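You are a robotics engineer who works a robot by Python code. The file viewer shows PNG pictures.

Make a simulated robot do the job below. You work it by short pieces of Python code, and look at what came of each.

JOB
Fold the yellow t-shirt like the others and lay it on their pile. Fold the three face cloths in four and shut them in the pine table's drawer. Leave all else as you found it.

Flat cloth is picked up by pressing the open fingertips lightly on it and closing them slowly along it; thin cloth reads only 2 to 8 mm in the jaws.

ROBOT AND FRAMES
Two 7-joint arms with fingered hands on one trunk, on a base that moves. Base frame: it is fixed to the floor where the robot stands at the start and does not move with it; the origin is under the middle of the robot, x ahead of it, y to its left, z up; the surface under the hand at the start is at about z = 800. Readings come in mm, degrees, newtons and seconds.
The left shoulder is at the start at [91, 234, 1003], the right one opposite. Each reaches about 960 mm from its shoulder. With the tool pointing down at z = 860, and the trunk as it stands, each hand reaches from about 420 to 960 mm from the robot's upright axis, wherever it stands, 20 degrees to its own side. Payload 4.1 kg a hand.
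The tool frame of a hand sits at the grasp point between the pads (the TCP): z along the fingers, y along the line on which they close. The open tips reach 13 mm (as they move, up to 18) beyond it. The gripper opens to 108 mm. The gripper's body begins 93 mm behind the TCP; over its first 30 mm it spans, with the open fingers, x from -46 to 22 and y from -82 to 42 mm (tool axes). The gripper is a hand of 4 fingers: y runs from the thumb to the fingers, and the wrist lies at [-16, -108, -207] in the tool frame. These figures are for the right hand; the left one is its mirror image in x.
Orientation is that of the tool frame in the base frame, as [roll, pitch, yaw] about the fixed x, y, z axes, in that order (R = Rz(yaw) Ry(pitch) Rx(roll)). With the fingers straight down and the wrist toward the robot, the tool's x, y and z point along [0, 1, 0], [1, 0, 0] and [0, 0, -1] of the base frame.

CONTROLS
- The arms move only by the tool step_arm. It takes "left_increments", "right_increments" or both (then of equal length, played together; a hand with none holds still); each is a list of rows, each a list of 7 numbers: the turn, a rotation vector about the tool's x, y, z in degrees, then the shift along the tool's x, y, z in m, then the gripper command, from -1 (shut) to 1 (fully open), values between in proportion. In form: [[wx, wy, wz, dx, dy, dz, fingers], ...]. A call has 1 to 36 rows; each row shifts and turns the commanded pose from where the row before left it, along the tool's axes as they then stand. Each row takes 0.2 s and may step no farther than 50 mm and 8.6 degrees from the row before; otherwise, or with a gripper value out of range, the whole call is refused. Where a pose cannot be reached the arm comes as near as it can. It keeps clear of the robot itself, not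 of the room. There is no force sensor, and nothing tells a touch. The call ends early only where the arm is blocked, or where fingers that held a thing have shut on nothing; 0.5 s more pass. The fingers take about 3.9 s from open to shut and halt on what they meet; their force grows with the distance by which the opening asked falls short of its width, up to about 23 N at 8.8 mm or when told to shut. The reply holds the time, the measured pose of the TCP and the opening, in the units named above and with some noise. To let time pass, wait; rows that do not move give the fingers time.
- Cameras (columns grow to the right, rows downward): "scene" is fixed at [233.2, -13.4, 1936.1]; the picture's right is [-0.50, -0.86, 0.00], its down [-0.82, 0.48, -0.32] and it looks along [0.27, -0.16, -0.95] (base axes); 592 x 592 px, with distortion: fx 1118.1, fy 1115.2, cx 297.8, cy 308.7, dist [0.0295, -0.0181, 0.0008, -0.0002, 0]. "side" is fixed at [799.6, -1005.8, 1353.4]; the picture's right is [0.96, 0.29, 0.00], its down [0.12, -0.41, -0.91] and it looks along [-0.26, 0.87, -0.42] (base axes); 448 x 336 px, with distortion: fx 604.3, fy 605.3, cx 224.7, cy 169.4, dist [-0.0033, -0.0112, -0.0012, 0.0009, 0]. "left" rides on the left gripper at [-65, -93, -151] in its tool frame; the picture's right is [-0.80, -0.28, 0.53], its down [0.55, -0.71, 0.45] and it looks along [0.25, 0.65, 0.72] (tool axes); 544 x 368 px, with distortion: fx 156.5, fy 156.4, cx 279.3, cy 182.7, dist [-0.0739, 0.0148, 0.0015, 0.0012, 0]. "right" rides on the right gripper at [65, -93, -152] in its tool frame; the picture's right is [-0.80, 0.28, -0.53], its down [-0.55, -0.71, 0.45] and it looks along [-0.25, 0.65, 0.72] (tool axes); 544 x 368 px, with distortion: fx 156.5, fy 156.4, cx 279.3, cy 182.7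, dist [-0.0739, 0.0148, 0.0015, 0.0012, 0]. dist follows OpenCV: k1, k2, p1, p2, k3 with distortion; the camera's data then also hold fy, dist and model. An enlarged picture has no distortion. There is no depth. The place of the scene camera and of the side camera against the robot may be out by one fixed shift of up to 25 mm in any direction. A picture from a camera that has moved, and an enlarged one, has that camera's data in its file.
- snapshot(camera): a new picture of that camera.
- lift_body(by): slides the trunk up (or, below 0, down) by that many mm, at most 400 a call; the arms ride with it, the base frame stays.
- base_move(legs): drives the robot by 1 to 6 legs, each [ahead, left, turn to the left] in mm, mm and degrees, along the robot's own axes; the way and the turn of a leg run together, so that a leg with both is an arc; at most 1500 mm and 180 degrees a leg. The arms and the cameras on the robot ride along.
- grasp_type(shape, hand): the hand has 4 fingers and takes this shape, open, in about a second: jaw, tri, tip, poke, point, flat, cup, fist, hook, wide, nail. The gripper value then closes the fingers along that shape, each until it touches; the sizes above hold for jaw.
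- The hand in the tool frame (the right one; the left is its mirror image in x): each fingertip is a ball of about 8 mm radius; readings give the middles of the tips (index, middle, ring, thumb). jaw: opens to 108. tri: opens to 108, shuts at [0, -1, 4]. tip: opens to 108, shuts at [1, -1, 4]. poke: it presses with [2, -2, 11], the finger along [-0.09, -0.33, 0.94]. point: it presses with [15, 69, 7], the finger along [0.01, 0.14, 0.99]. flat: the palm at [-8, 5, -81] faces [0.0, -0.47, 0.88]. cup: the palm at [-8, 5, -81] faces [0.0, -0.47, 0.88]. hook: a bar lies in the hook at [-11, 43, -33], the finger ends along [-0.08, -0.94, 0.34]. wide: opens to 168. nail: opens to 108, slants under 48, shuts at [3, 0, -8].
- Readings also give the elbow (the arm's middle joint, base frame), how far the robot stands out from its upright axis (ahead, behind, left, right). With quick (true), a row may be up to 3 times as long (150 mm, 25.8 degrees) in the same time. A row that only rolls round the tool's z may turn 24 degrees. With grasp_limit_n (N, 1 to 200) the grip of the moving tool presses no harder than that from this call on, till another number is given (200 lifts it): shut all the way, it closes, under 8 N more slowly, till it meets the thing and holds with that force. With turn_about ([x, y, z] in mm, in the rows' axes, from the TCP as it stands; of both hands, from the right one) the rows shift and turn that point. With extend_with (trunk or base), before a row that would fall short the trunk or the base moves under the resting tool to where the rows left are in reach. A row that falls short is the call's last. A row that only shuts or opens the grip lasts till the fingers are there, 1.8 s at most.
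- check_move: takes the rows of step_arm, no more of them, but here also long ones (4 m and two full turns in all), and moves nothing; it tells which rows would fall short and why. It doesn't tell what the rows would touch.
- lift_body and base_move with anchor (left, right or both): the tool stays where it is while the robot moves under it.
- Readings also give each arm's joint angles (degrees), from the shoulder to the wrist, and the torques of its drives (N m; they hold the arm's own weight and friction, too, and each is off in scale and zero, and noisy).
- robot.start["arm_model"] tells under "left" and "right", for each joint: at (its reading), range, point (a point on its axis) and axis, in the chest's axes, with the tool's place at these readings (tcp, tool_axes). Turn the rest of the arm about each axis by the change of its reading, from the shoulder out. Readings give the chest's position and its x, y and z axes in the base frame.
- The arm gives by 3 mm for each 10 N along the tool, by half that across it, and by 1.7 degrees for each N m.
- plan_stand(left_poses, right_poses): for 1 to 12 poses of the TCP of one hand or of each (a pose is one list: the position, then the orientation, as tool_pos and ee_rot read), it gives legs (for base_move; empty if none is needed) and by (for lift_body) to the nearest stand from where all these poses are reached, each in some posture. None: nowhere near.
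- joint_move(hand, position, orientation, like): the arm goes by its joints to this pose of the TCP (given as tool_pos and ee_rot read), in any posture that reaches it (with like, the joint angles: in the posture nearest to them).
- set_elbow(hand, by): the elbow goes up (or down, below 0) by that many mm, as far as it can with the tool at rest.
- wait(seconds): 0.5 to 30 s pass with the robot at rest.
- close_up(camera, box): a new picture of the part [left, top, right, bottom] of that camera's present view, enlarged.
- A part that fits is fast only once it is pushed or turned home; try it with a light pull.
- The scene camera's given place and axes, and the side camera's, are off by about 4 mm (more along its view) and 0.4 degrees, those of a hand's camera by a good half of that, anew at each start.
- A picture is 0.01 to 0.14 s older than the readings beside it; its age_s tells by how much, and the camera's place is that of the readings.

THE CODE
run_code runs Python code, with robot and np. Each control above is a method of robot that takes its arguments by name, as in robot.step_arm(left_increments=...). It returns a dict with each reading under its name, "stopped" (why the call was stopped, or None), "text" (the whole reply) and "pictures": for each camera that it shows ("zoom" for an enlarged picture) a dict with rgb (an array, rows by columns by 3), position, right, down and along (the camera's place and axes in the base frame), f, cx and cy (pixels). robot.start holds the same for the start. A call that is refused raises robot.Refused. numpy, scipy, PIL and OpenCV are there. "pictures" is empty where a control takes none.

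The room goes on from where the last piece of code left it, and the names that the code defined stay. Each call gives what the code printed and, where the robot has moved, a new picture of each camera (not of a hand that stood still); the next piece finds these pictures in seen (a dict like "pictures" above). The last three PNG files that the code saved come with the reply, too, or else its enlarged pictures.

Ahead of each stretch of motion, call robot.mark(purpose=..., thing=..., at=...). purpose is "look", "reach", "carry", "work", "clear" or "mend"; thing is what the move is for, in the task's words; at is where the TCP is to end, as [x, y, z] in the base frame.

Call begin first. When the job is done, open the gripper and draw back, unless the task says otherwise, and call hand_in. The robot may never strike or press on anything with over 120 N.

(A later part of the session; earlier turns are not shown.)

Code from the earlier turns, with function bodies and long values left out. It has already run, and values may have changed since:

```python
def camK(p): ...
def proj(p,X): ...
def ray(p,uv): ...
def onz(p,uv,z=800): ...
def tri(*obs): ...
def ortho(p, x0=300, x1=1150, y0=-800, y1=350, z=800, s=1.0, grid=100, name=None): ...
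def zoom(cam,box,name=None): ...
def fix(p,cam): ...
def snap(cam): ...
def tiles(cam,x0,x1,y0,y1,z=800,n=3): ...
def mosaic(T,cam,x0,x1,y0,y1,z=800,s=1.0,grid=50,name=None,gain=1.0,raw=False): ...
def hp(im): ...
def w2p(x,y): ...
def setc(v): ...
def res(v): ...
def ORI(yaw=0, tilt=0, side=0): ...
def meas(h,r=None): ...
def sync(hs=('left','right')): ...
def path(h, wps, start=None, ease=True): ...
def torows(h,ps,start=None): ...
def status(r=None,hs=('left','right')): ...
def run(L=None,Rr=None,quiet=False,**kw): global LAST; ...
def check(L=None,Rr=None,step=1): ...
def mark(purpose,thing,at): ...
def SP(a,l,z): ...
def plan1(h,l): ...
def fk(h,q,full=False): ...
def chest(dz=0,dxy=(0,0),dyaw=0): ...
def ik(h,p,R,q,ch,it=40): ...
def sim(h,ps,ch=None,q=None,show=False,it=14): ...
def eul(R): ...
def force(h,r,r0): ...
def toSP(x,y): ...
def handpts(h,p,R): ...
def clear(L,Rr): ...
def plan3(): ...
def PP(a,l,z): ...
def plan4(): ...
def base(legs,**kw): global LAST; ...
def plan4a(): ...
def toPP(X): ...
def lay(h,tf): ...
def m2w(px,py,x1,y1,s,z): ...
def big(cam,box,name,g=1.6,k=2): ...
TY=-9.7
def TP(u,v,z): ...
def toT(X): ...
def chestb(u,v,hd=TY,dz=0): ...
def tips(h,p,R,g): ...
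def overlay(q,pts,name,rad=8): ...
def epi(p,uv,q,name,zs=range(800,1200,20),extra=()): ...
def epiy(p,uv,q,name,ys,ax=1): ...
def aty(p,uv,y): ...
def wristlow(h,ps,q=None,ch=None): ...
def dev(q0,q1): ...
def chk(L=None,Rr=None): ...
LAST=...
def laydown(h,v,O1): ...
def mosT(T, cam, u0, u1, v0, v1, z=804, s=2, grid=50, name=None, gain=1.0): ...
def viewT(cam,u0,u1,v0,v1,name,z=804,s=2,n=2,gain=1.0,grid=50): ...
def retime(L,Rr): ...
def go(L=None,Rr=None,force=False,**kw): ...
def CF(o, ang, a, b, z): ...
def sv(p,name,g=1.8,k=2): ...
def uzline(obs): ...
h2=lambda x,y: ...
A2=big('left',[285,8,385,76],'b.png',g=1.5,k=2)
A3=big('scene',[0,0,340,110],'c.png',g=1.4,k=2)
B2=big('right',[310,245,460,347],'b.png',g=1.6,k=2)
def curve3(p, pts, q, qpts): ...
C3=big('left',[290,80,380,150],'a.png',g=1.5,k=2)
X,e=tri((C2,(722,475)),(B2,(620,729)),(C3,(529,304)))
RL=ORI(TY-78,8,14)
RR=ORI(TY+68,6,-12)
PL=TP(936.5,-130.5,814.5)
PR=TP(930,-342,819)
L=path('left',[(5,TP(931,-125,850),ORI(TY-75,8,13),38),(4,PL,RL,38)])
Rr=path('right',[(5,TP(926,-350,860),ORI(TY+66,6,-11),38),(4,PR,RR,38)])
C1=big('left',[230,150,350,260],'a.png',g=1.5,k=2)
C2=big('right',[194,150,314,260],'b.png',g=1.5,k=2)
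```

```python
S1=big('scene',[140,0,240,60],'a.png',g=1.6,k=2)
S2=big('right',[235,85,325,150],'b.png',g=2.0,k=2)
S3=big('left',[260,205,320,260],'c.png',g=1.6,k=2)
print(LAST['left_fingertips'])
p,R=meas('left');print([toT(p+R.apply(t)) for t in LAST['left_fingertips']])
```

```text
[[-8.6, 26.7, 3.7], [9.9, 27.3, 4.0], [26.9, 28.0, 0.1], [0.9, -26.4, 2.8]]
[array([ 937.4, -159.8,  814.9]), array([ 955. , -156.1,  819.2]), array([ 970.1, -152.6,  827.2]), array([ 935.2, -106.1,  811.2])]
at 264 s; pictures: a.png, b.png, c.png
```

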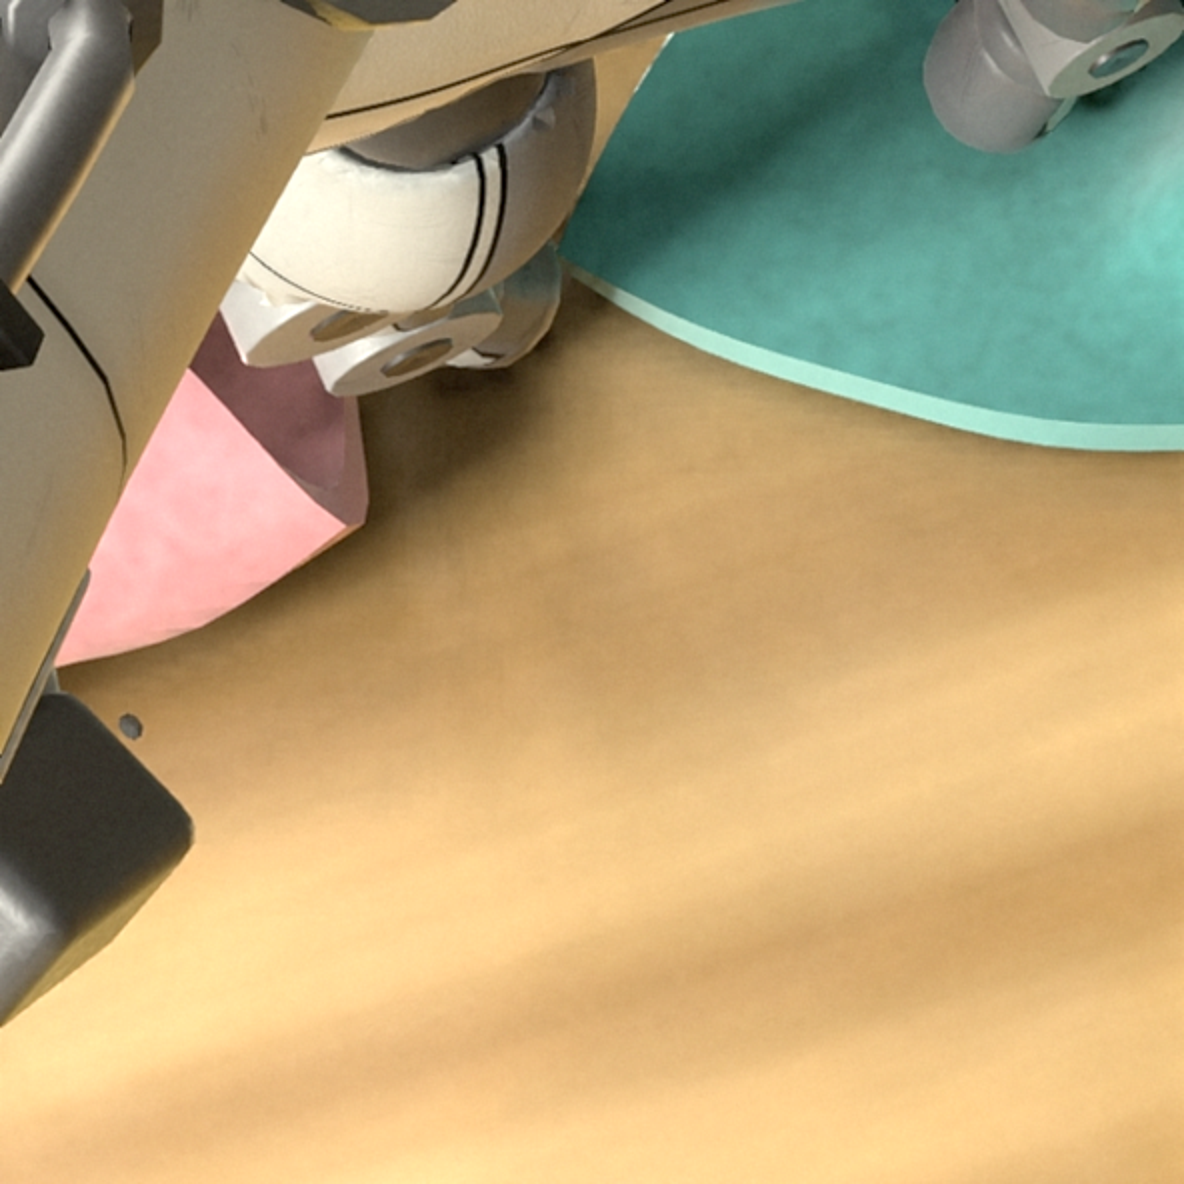

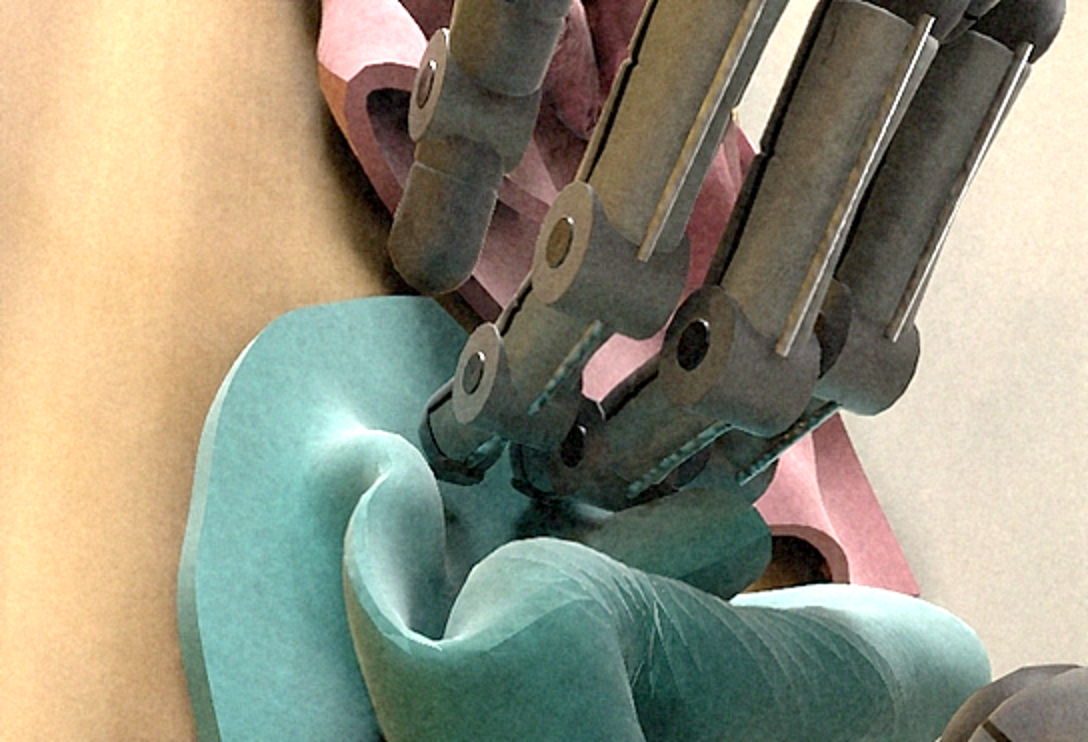

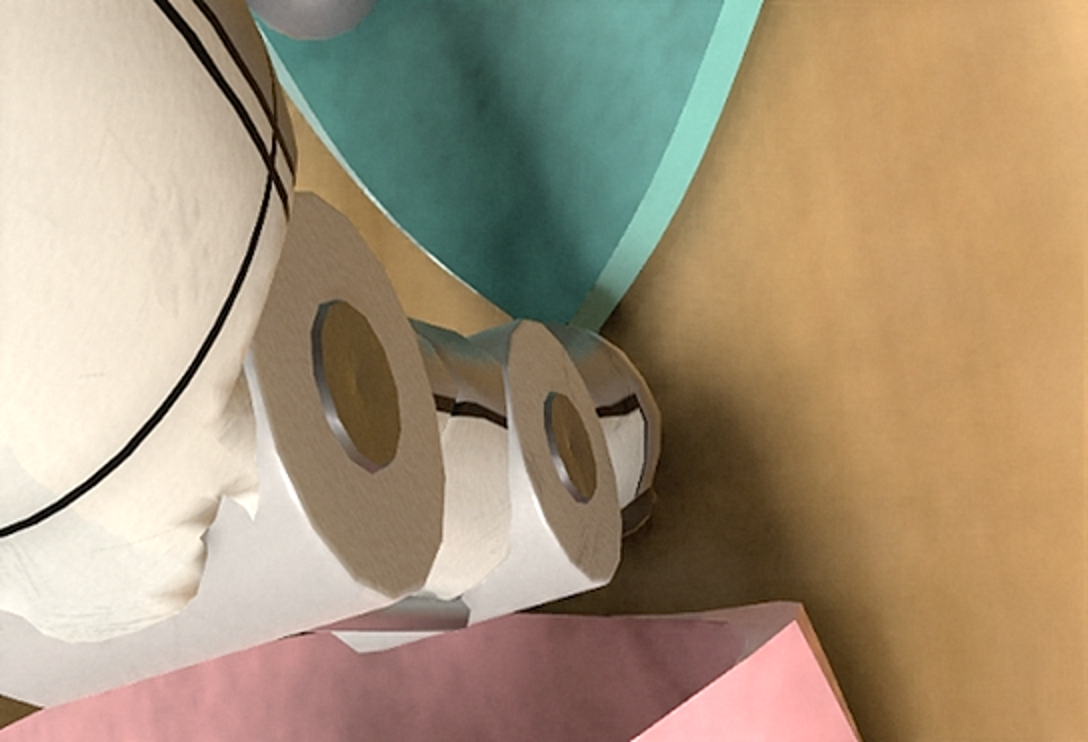

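```python
L=path('left',[(3,TP(936,-129,816.5),RL,47),(7,None,None,47)])
Rr=path('right',[(8,None,None,0),(2,None,None,0)])
go(L,Rr)
print(LAST['right_fingertips'])
S2=big('right',[235,85,325,150],'b.png',g=2.0,k=2)
S3=big('left',[250,190,330,265],'c.png',g=1.6,k=2)
S1=big('left',[220,70,320,160],'a.png',g=1.6,k=2)
```

```text
clear 115 every row is in reach
left 0.0 [ 61.  17. -52.  45.  89. -44. -64.] [ 61.  17. -52.  45.  89. -44. -63.]
right 0.0 [ 58.  35. -60.  57.  96. -40. -56.] [ 58.  35. -60.  57.  96. -40. -56.]
left pos [ 903.4 -286.6  817.1] err [ 2.5 -1.7  0.6] roterr [ 0.4 -0.2  0.1] gap 47.8 q [60.8, 18.2, -52.9, 47.2, 87.7, -43.5, -61.2] elb [570.0, 14.0, 1097.0]
right pos [ 859.8 -495.3  818.6] err [ 0.7 -1.5 -0.4] roterr [ 0.2  0.2 -0.2] gap 7.3 q [58.1, 35.5, -60.7, 58.6, 95.4, -39.8, -54.3] elb [437.0, -622.0, 1117.0]
t 267.5 stopped None
[[8.4, 10.4, 3.0], [-9.3, 12.3, 3.4], [-26.3, 6.5, 0.1], [2.3, -5.2, 0.0]]
at 268 s; pictures: scene, right, left, side, b.png, c.png, a.png
```

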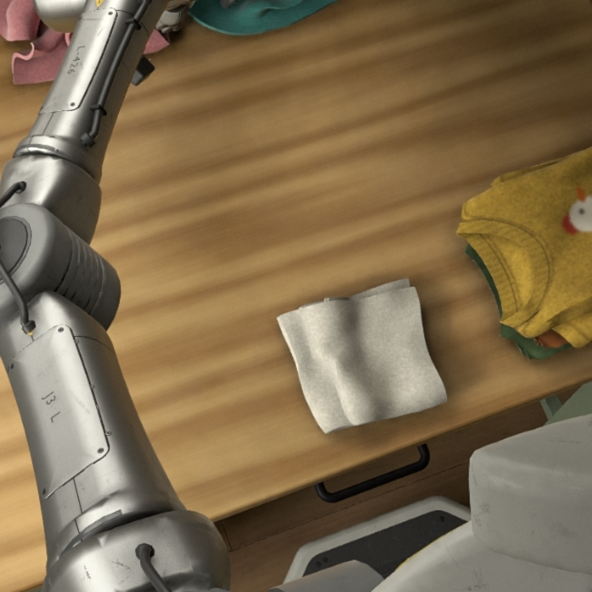

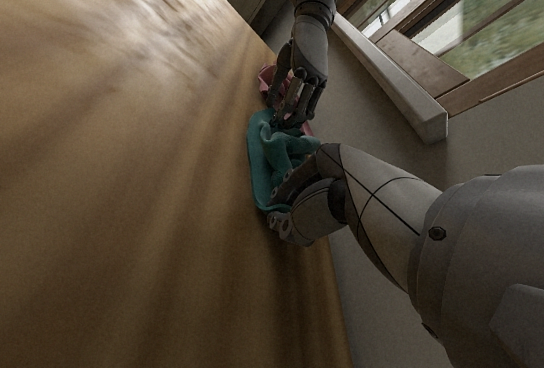

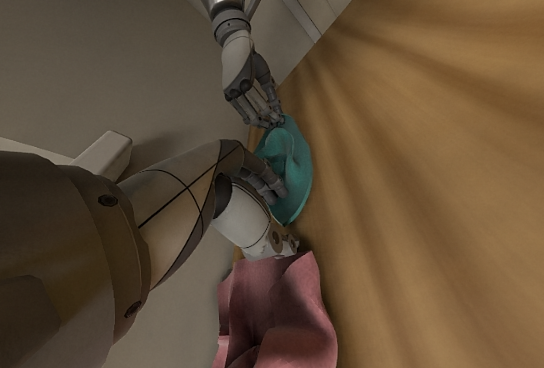

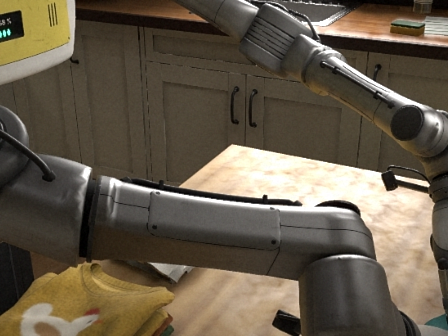

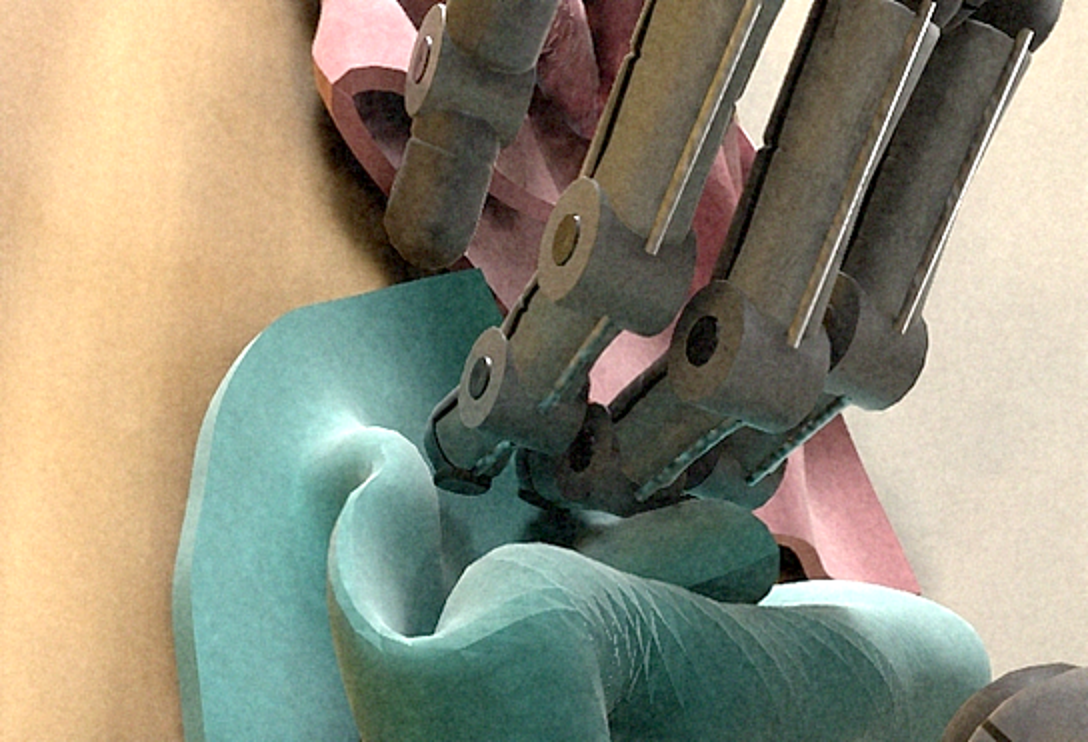

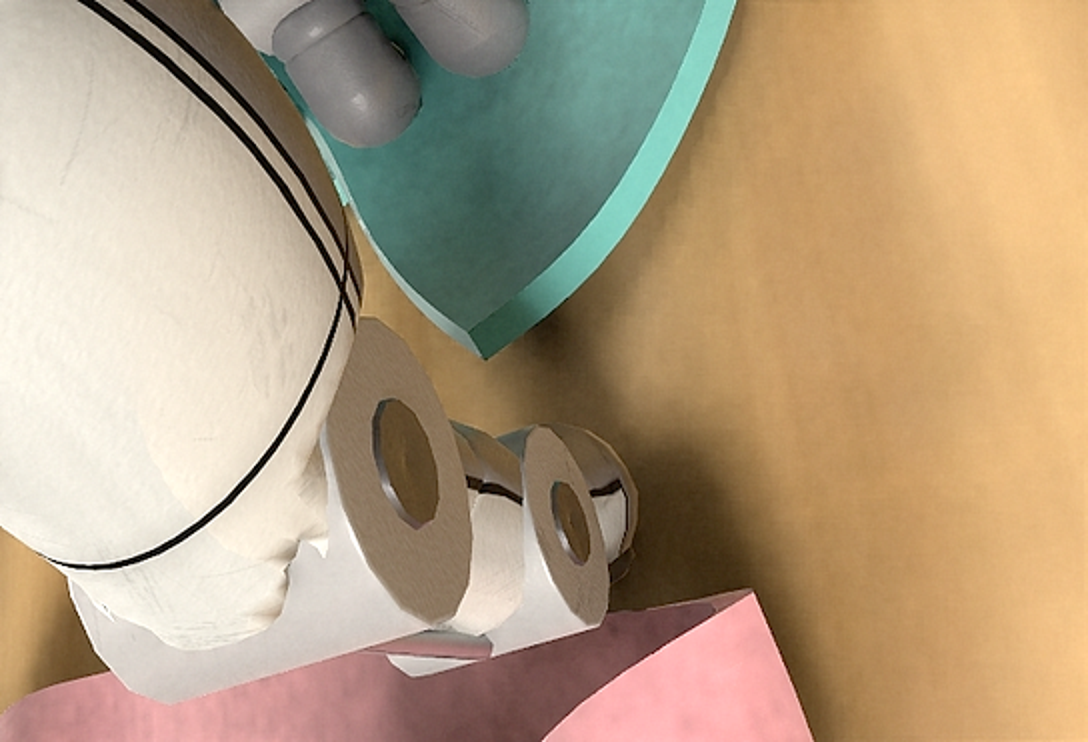

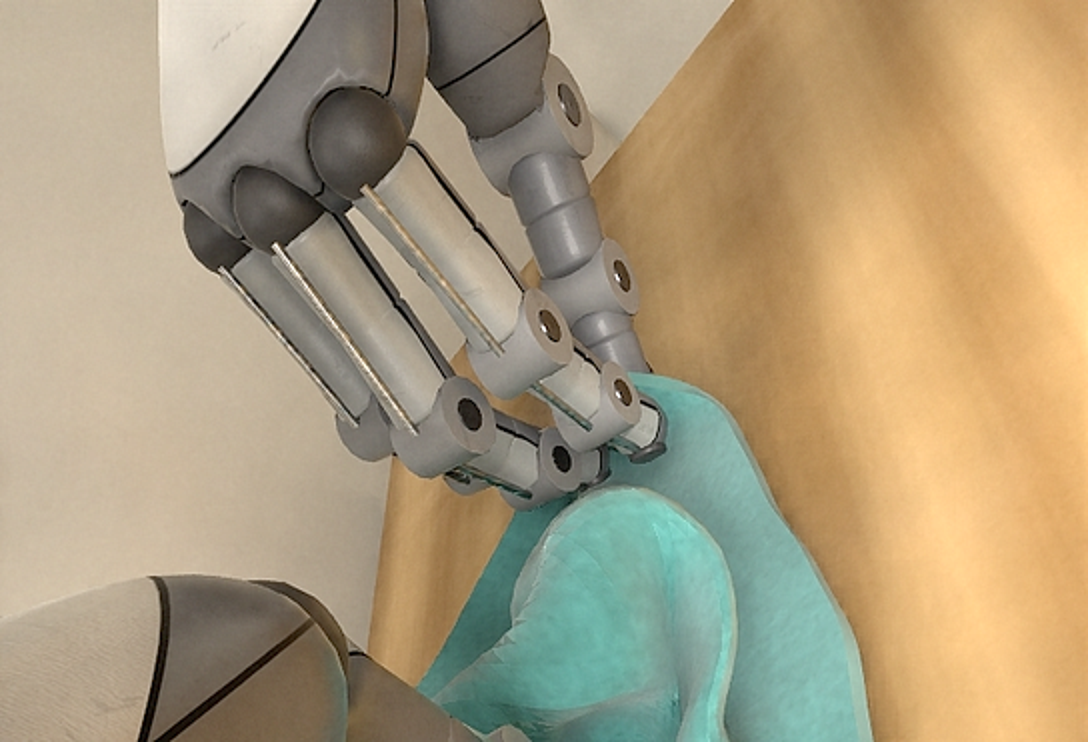

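```python
L=path('left',[(4,TP(936,-133,815),RL,28),(6,TP(936,-133,813),RL,0),(2,None,None,0)],ease=False)
go(L,None)
print(LAST['left_fingertips'])
S2=big('right',[235,85,325,150],'b.png',g=2.0,k=2)
S3=big('left',[240,170,330,255],'c.png',g=1.6,k=2)
S1=big('right',[240,170,330,255],'a.png',g=1.9,k=2)
```

```text
clear 112 every row is in reach
left 0.0 [ 61.  17. -52.  44.  89. -44. -64.] [ 61.  18. -52.  46.  89. -44. -63.]
left pos [ 902.1 -290.4  815.1] err [ 1.9 -1.6  2.1] roterr [ 0.1 -0.1  0.1] gap 5.6 q [60.8, 17.5, -52.5, 46.4, 87.9, -43.3, -61.8] elb [569.0, 10.0, 1096.0]
t 270.5 stopped None
[[-7.3, 11.0, 4.2], [10.4, 5.9, 2.8], [27.2, 4.9, 1.2], [-1.6, -4.0, 0.8]]
at 271 s; pictures: scene, left, side, b.png, c.png, a.png
```

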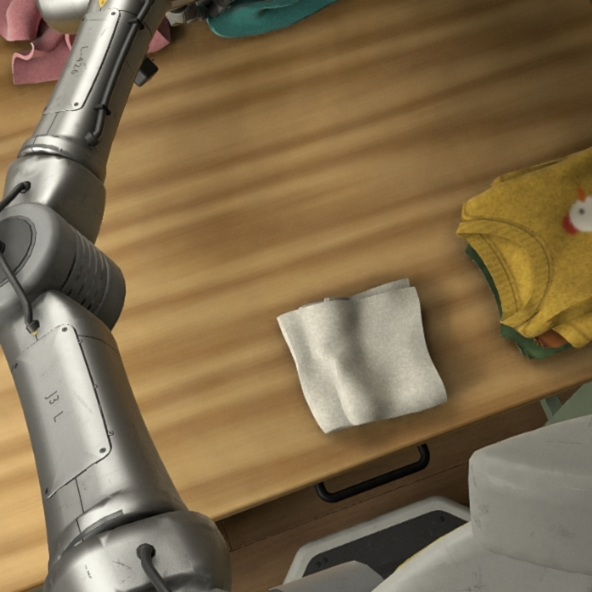

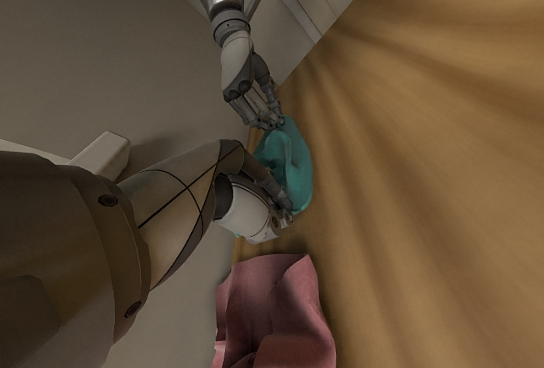

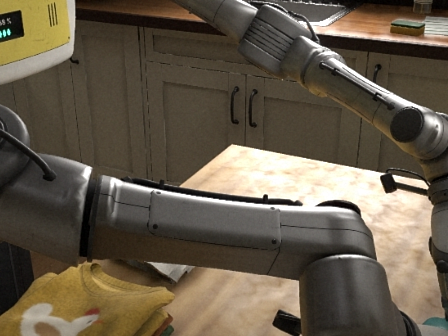

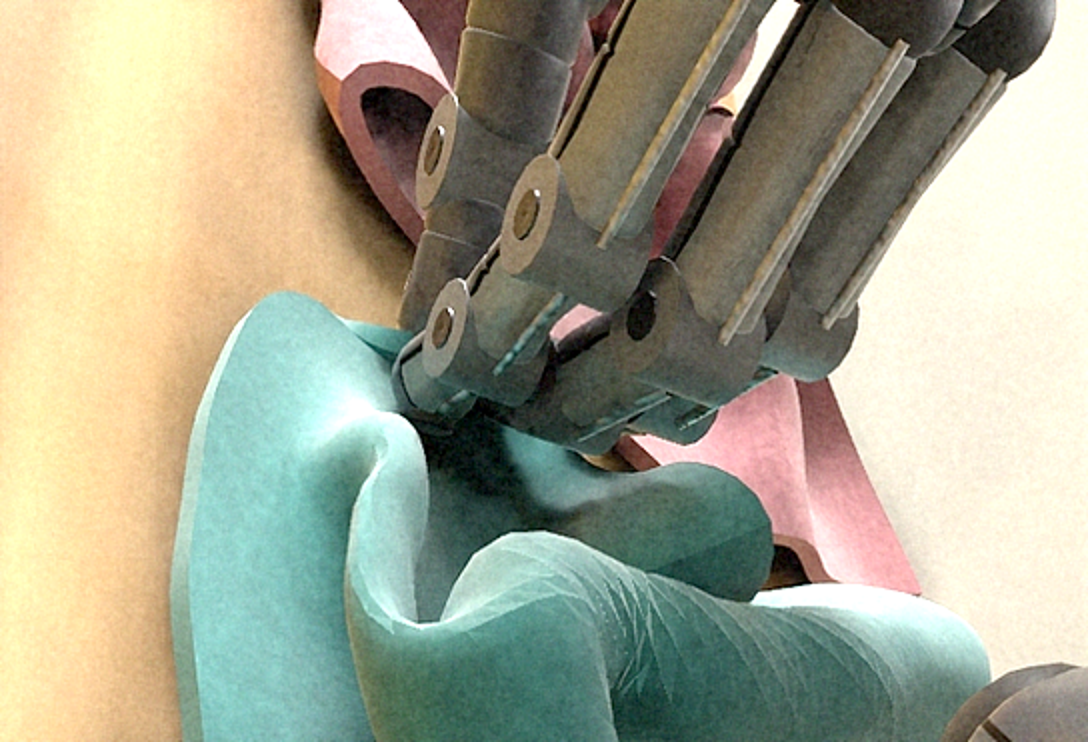

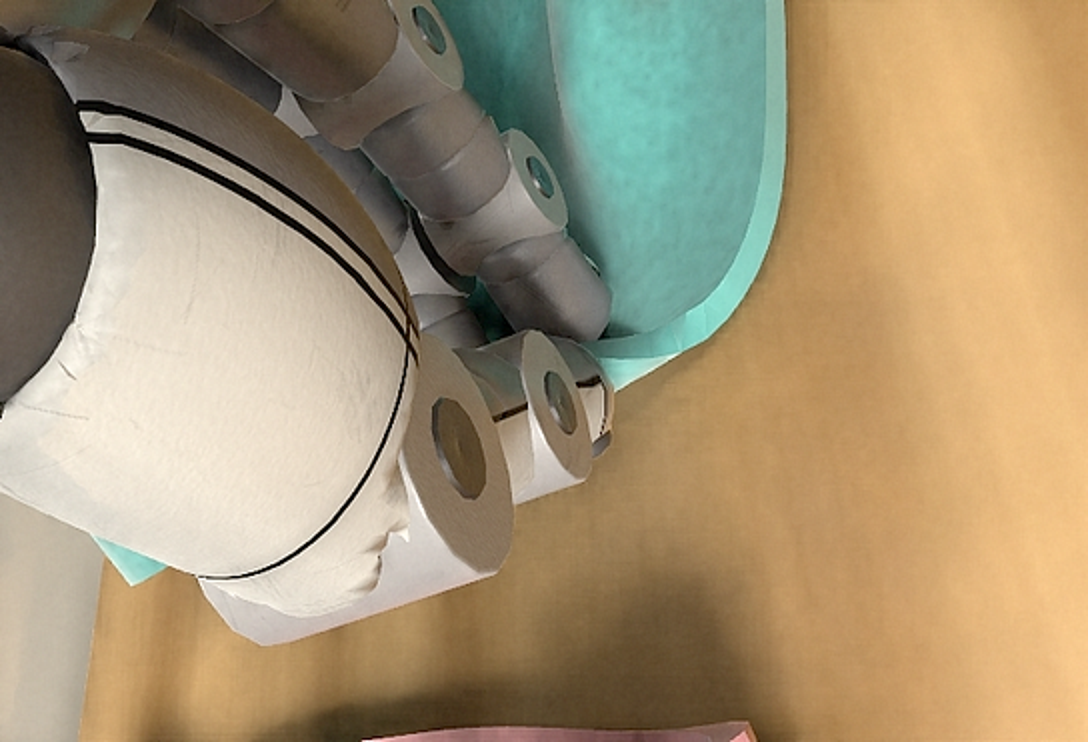

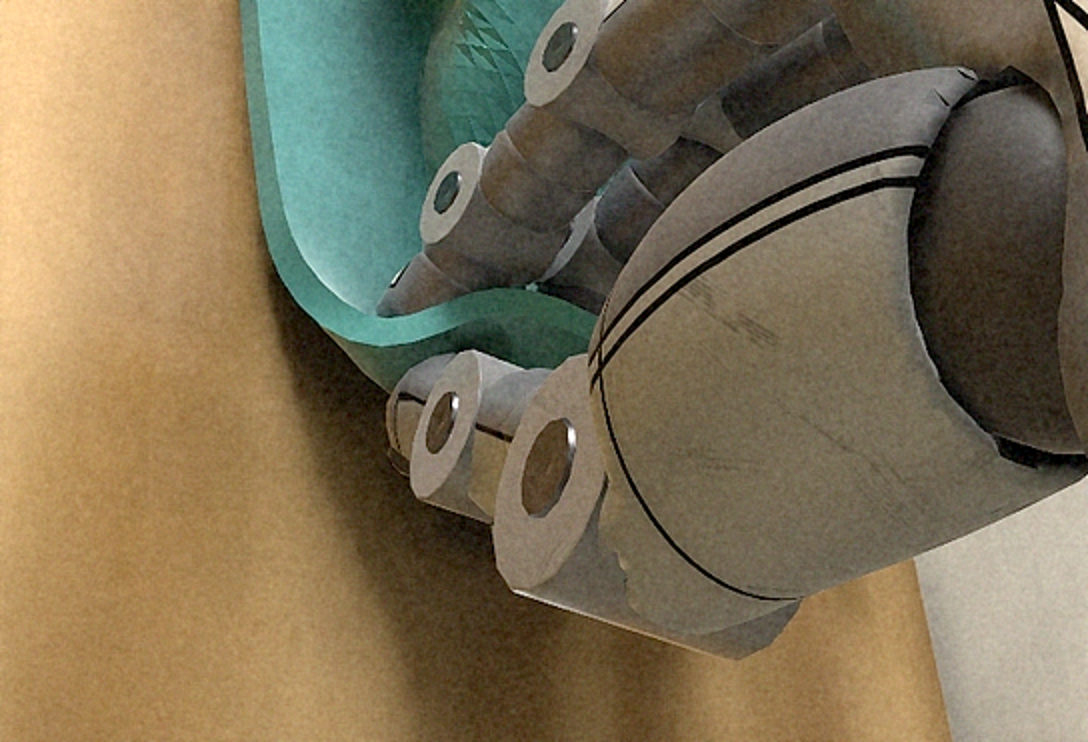

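```python
S3=big('left',[265,190,315,230],'c.png',g=1.9,k=2)
S1=big('scene',[165,0,245,50],'a.png',g=1.9,k=2)
S2=big('right',[250,100,300,140],'b.png',g=2.4,k=2)
```

```text
at 271 s; pictures: c.png, a.png, b.png
```

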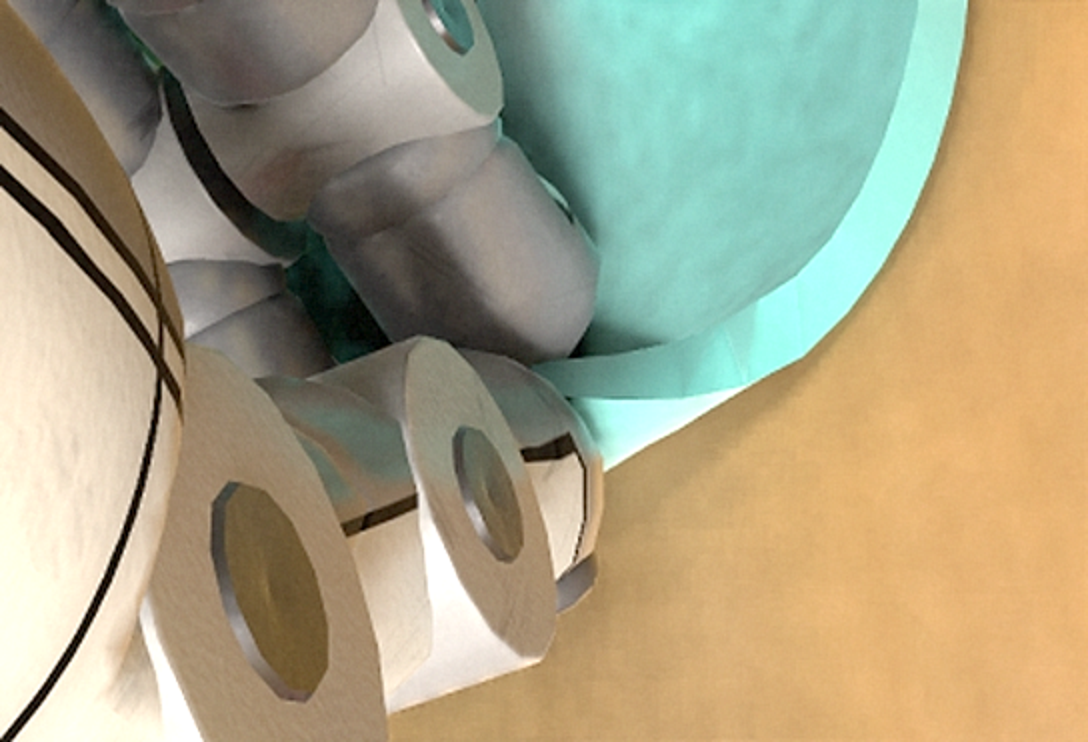

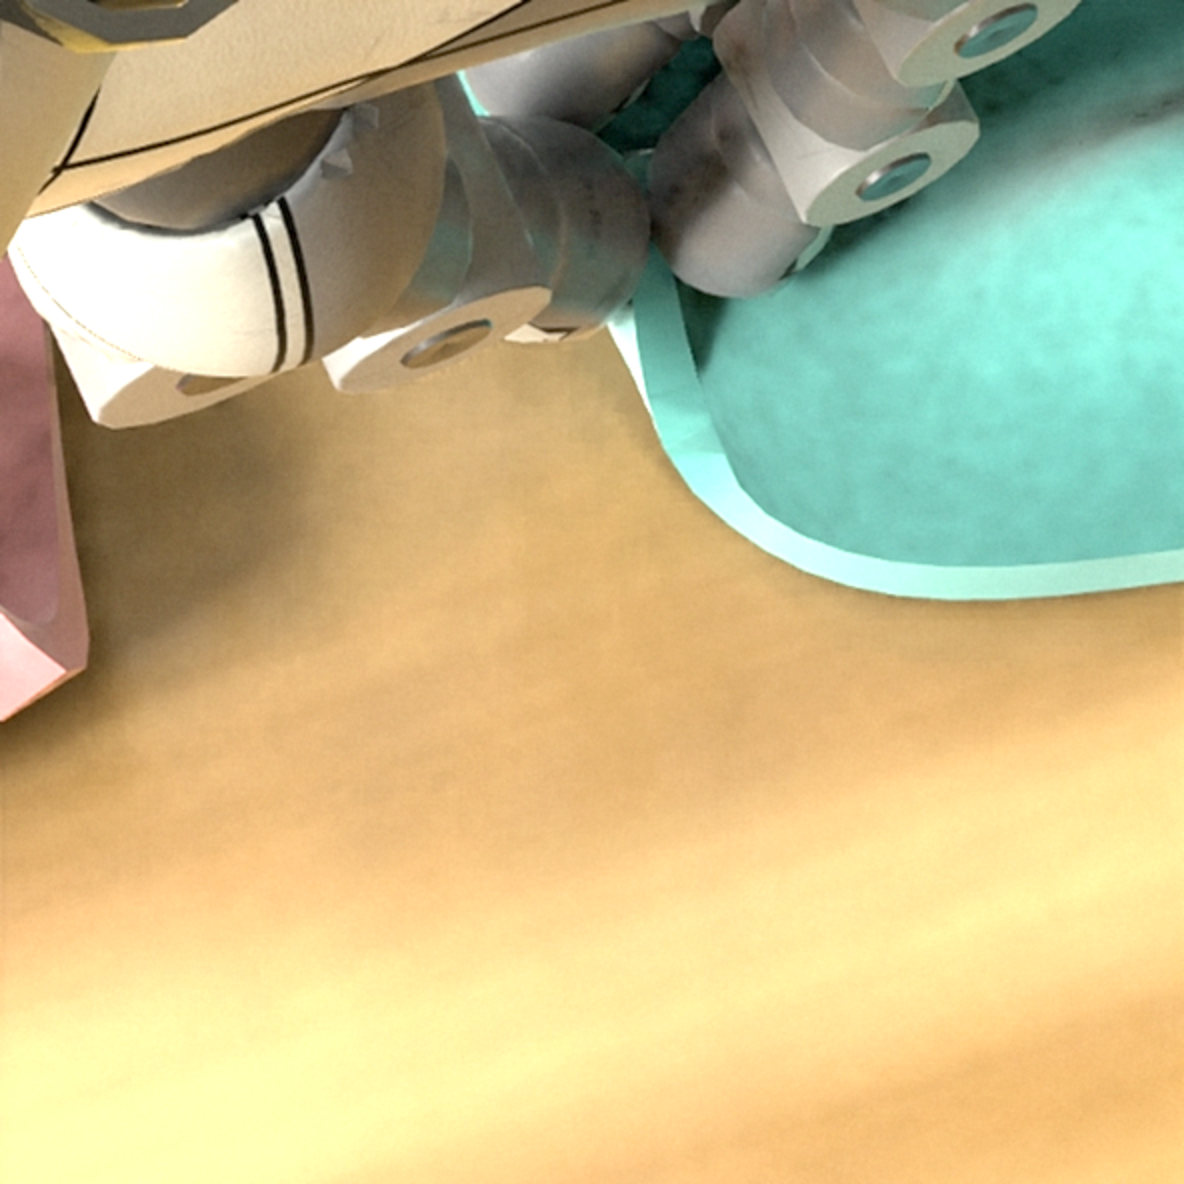

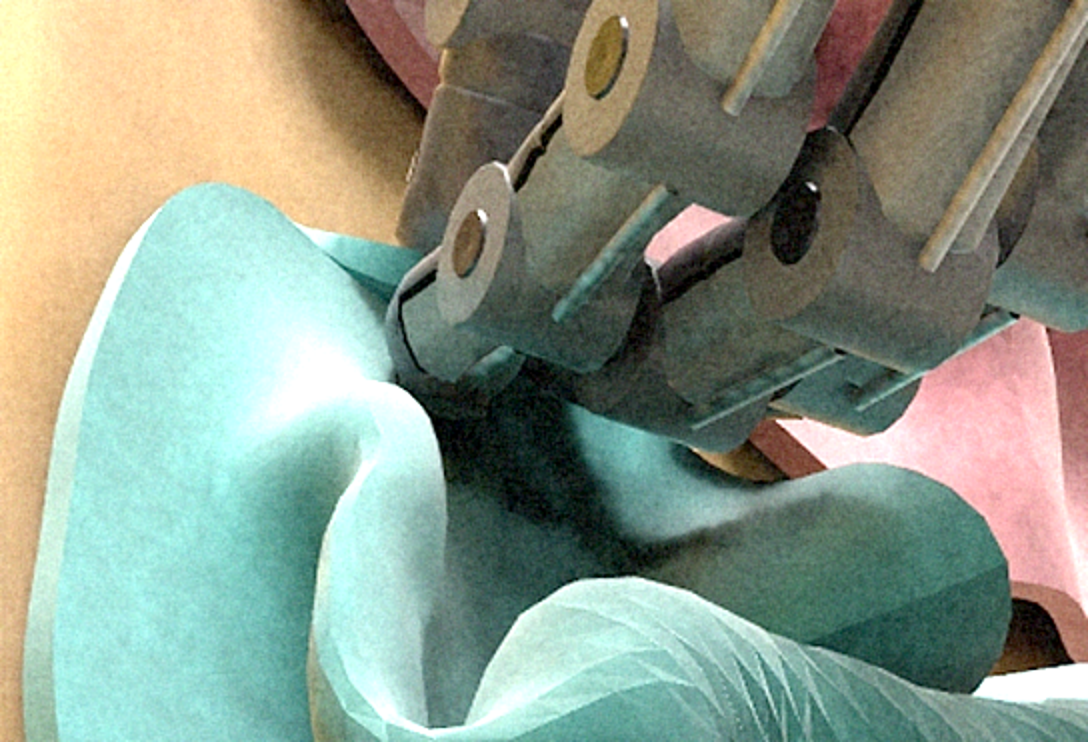

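```python
RL=ORI(TY-74,0,8)
L=path('left',[(2,TP(936,-133,826),None,8),(7,TP(934,-131,832),RL,46)])
mark('mend','teal face cloth',L[-1][0])
go(L,None)
S3=big('left',[240,170,330,255],'c.png',g=1.6,k=2)
S1=big('scene',[165,0,245,50],'a.png',g=1.9,k=2)
S2=big('right',[235,85,325,150],'b.png',g=2.0,k=2)
```

```text
clear 109 every row is in reach
left 0.0 [ 61.  14. -56.  39.  86. -51. -62.] [ 67.  18. -52.  48.  88. -44. -53.]
left pos [ 901.4 -288.5  830.4] err [ 2.8 -2.  -1.6] roterr [-0.2  0.1 -0.2] gap 44.4 q [66.5, 14.7, -55.5, 40.0, 85.8, -50.6, -52.7] elb [578.0, -22.0, 1125.0]
t 273.0 stopped None
at 273 s; pictures: scene, left, side, c.png, a.png, b.png
```

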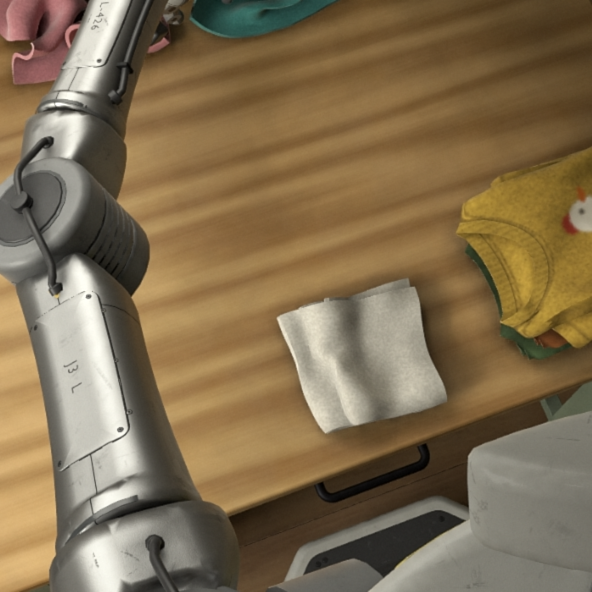

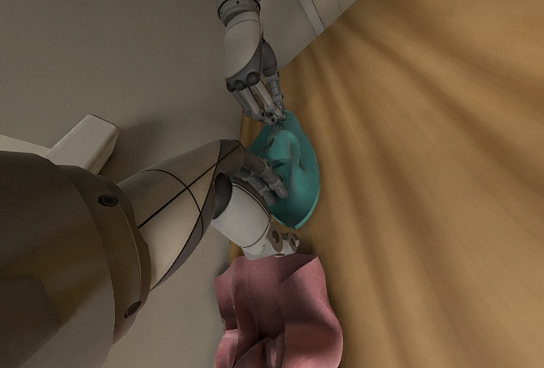

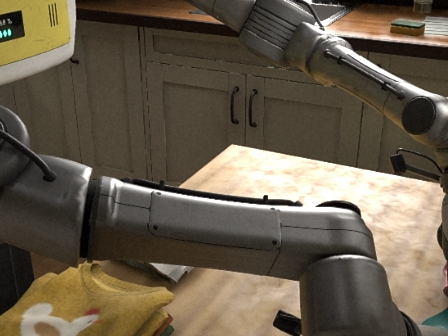

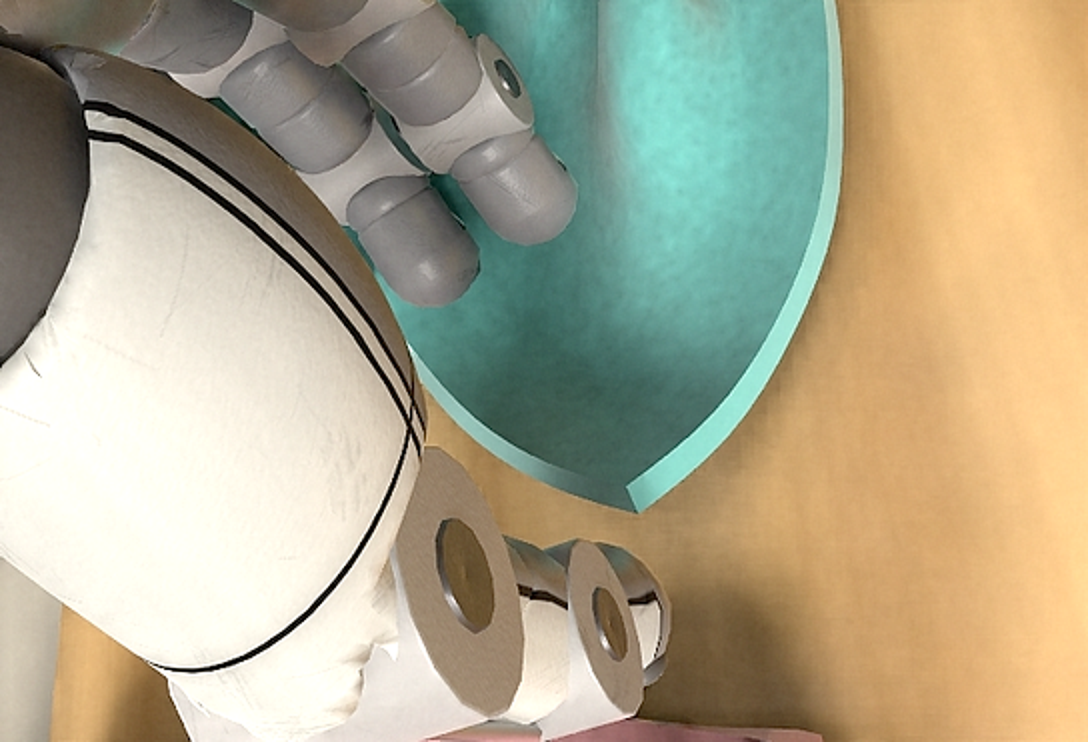

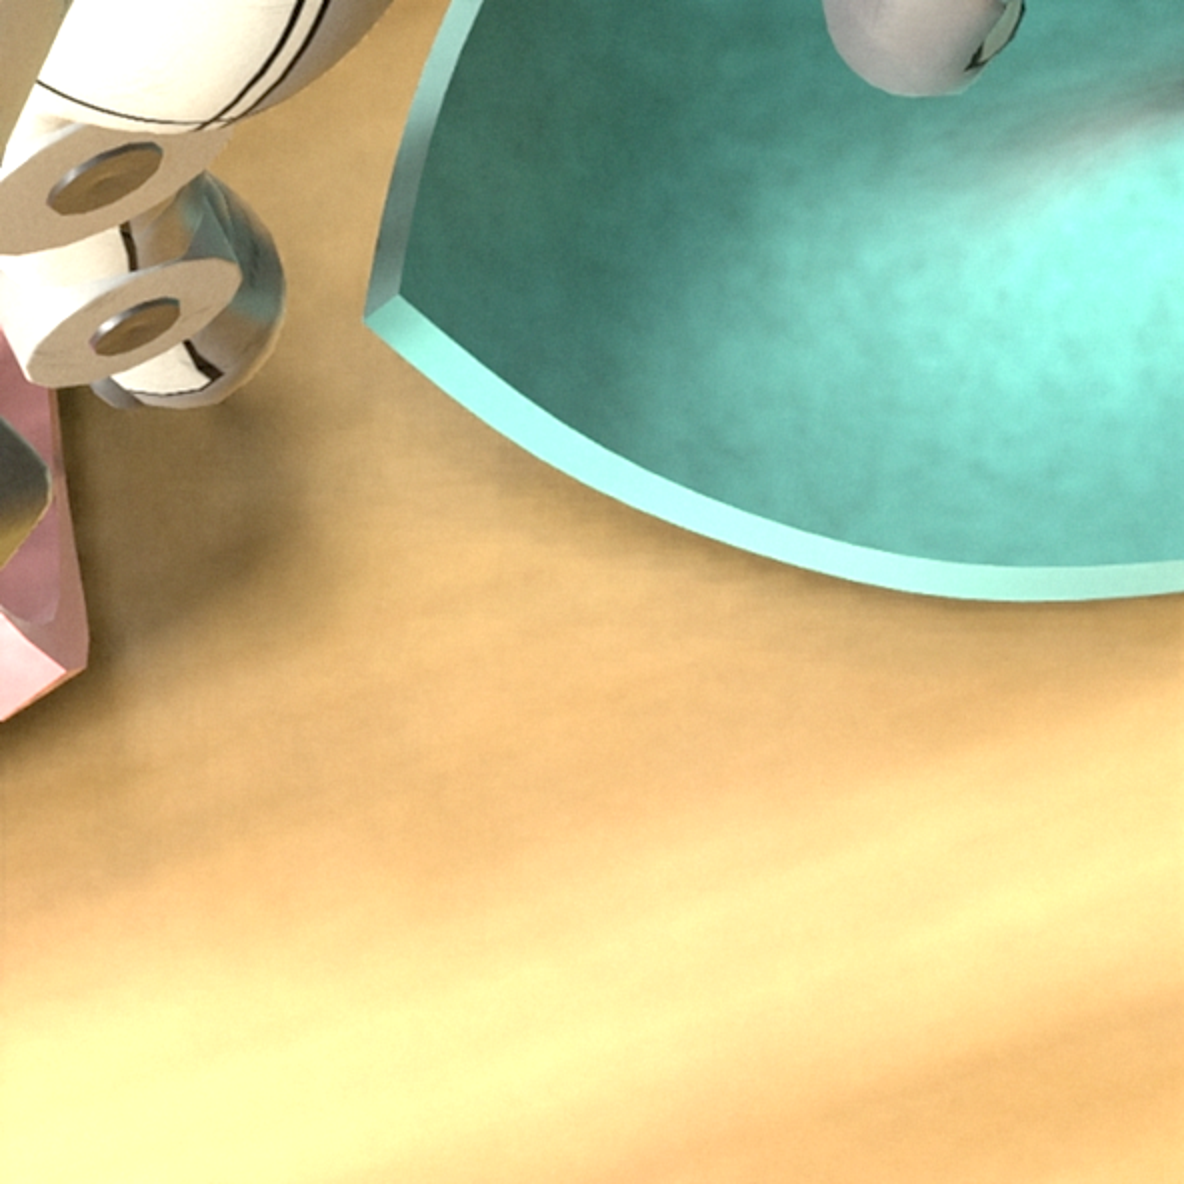

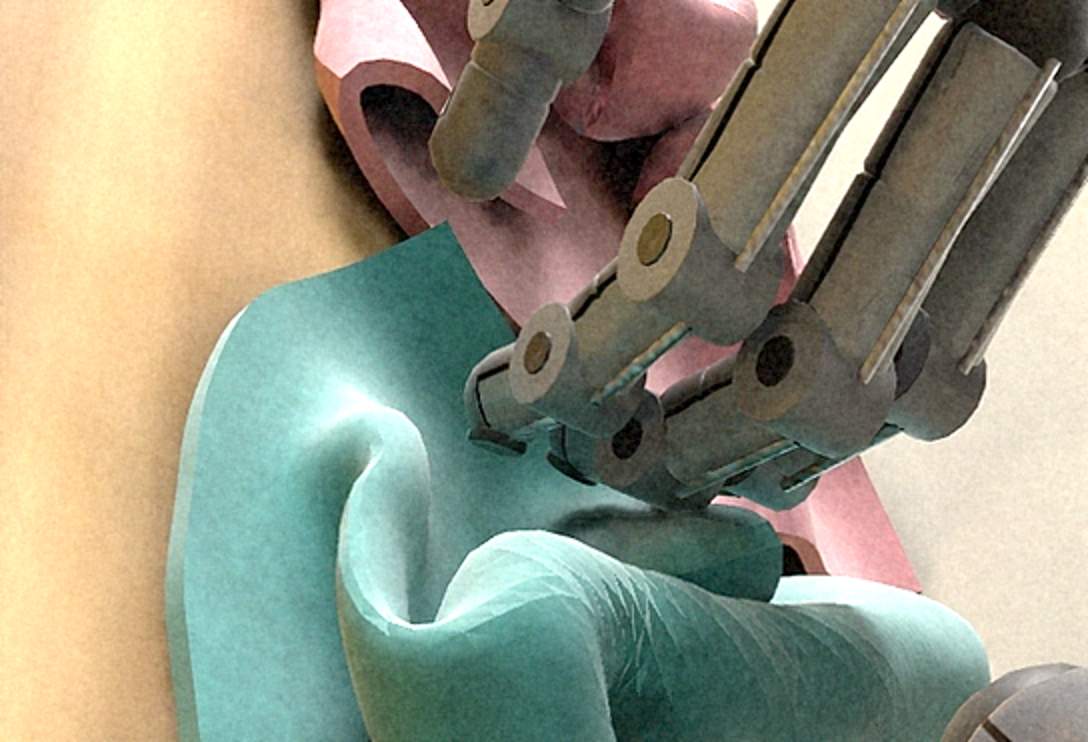

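```python
X,e=tri((S3,(626,484)),(S1,(400,295)),(S2,(447,221)));print(toT(X),e)
X,e=tri((S3,(638,513)),(S1,(364,322)));print('under',toT(X),e)
p,R=meas('left');print([toT(p+R.apply(t)) for t in LAST['left_fingertips']])
_=curve3(S1,[(500,375),(600,440),(750,515)],S2,[(447,221),(390,250),(330,272),(280,285),(250,303),(225,350),(205,420)])
_=curve3(S1,[(412,200),(440,90)],S2,[(447,221),(470,265),(495,300),(520,335)])
```

```text
[ 929.5 -118.9  819.4] [1.8, 1.7, 1.2]
under [ 941.4 -119.8  797.6] [0.2, 0.2]
[array([ 937.1, -163.3,  825.1]), array([ 955.2, -158.9,  827.5]), array([ 972.1, -154.6,  834.2]), array([ 932.5, -102.5,  827.6])]
(500, 375) [ 923.6 -126.2  813.1] 0.0
(600, 440) [ 917.9 -132.   809.2] 0.0
(750, 515) [ 909.7 -141.1  805.7] 0.0
(412, 200) [ 936.6 -124.1  819.4] 0.0
(440, 90) [ 945.2 -129.3  819.1] 0.0
at 273 s; pictures: none, as the robot has not moved
```

```python
L=path('left',[(4,TP(929.5,-131,813.5),RL,46)])
L+=path('left',[(11,TP(929,-129,813),RL,0)],start=list(L[-1]),ease=False);L+=[L[-1]]*2
mark('mend','teal face cloth',L[-1][0])
go(L,None)
print(LAST['left_fingertips'])
S3=big('left',[240,170,330,255],'c.png',g=1.6,k=2)
S1=big('scene',[165,0,245,50],'a.png',g=1.9,k=2)
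S2=big('right',[235,85,325,150],'b.png',g=2.0,k=2)
```

```text
clear 108 every row is in reach
left 0.0 [ 65.  14. -56.  38.  86. -50. -54.] [ 66.  15. -56.  40.  86. -49. -53.]
left pos [ 897.4 -287.2  815.9] err [ 3.4 -3.5  2.9] roterr [-0.   0.1 -0.1] gap 6.5 q [65.7, 13.7, -55.2, 38.3, 85.6, -49.9, -54.2] elb [574.0, -26.0, 1118.0]
t 277.6 stopped None
[[-9.9, 11.7, 4.5], [11.4, 8.8, 2.7], [27.3, 7.0, 0.1], [-1.3, -2.9, -0.1]]
at 279 s; pictures: scene, left, side, c.png, a.png, b.png
```

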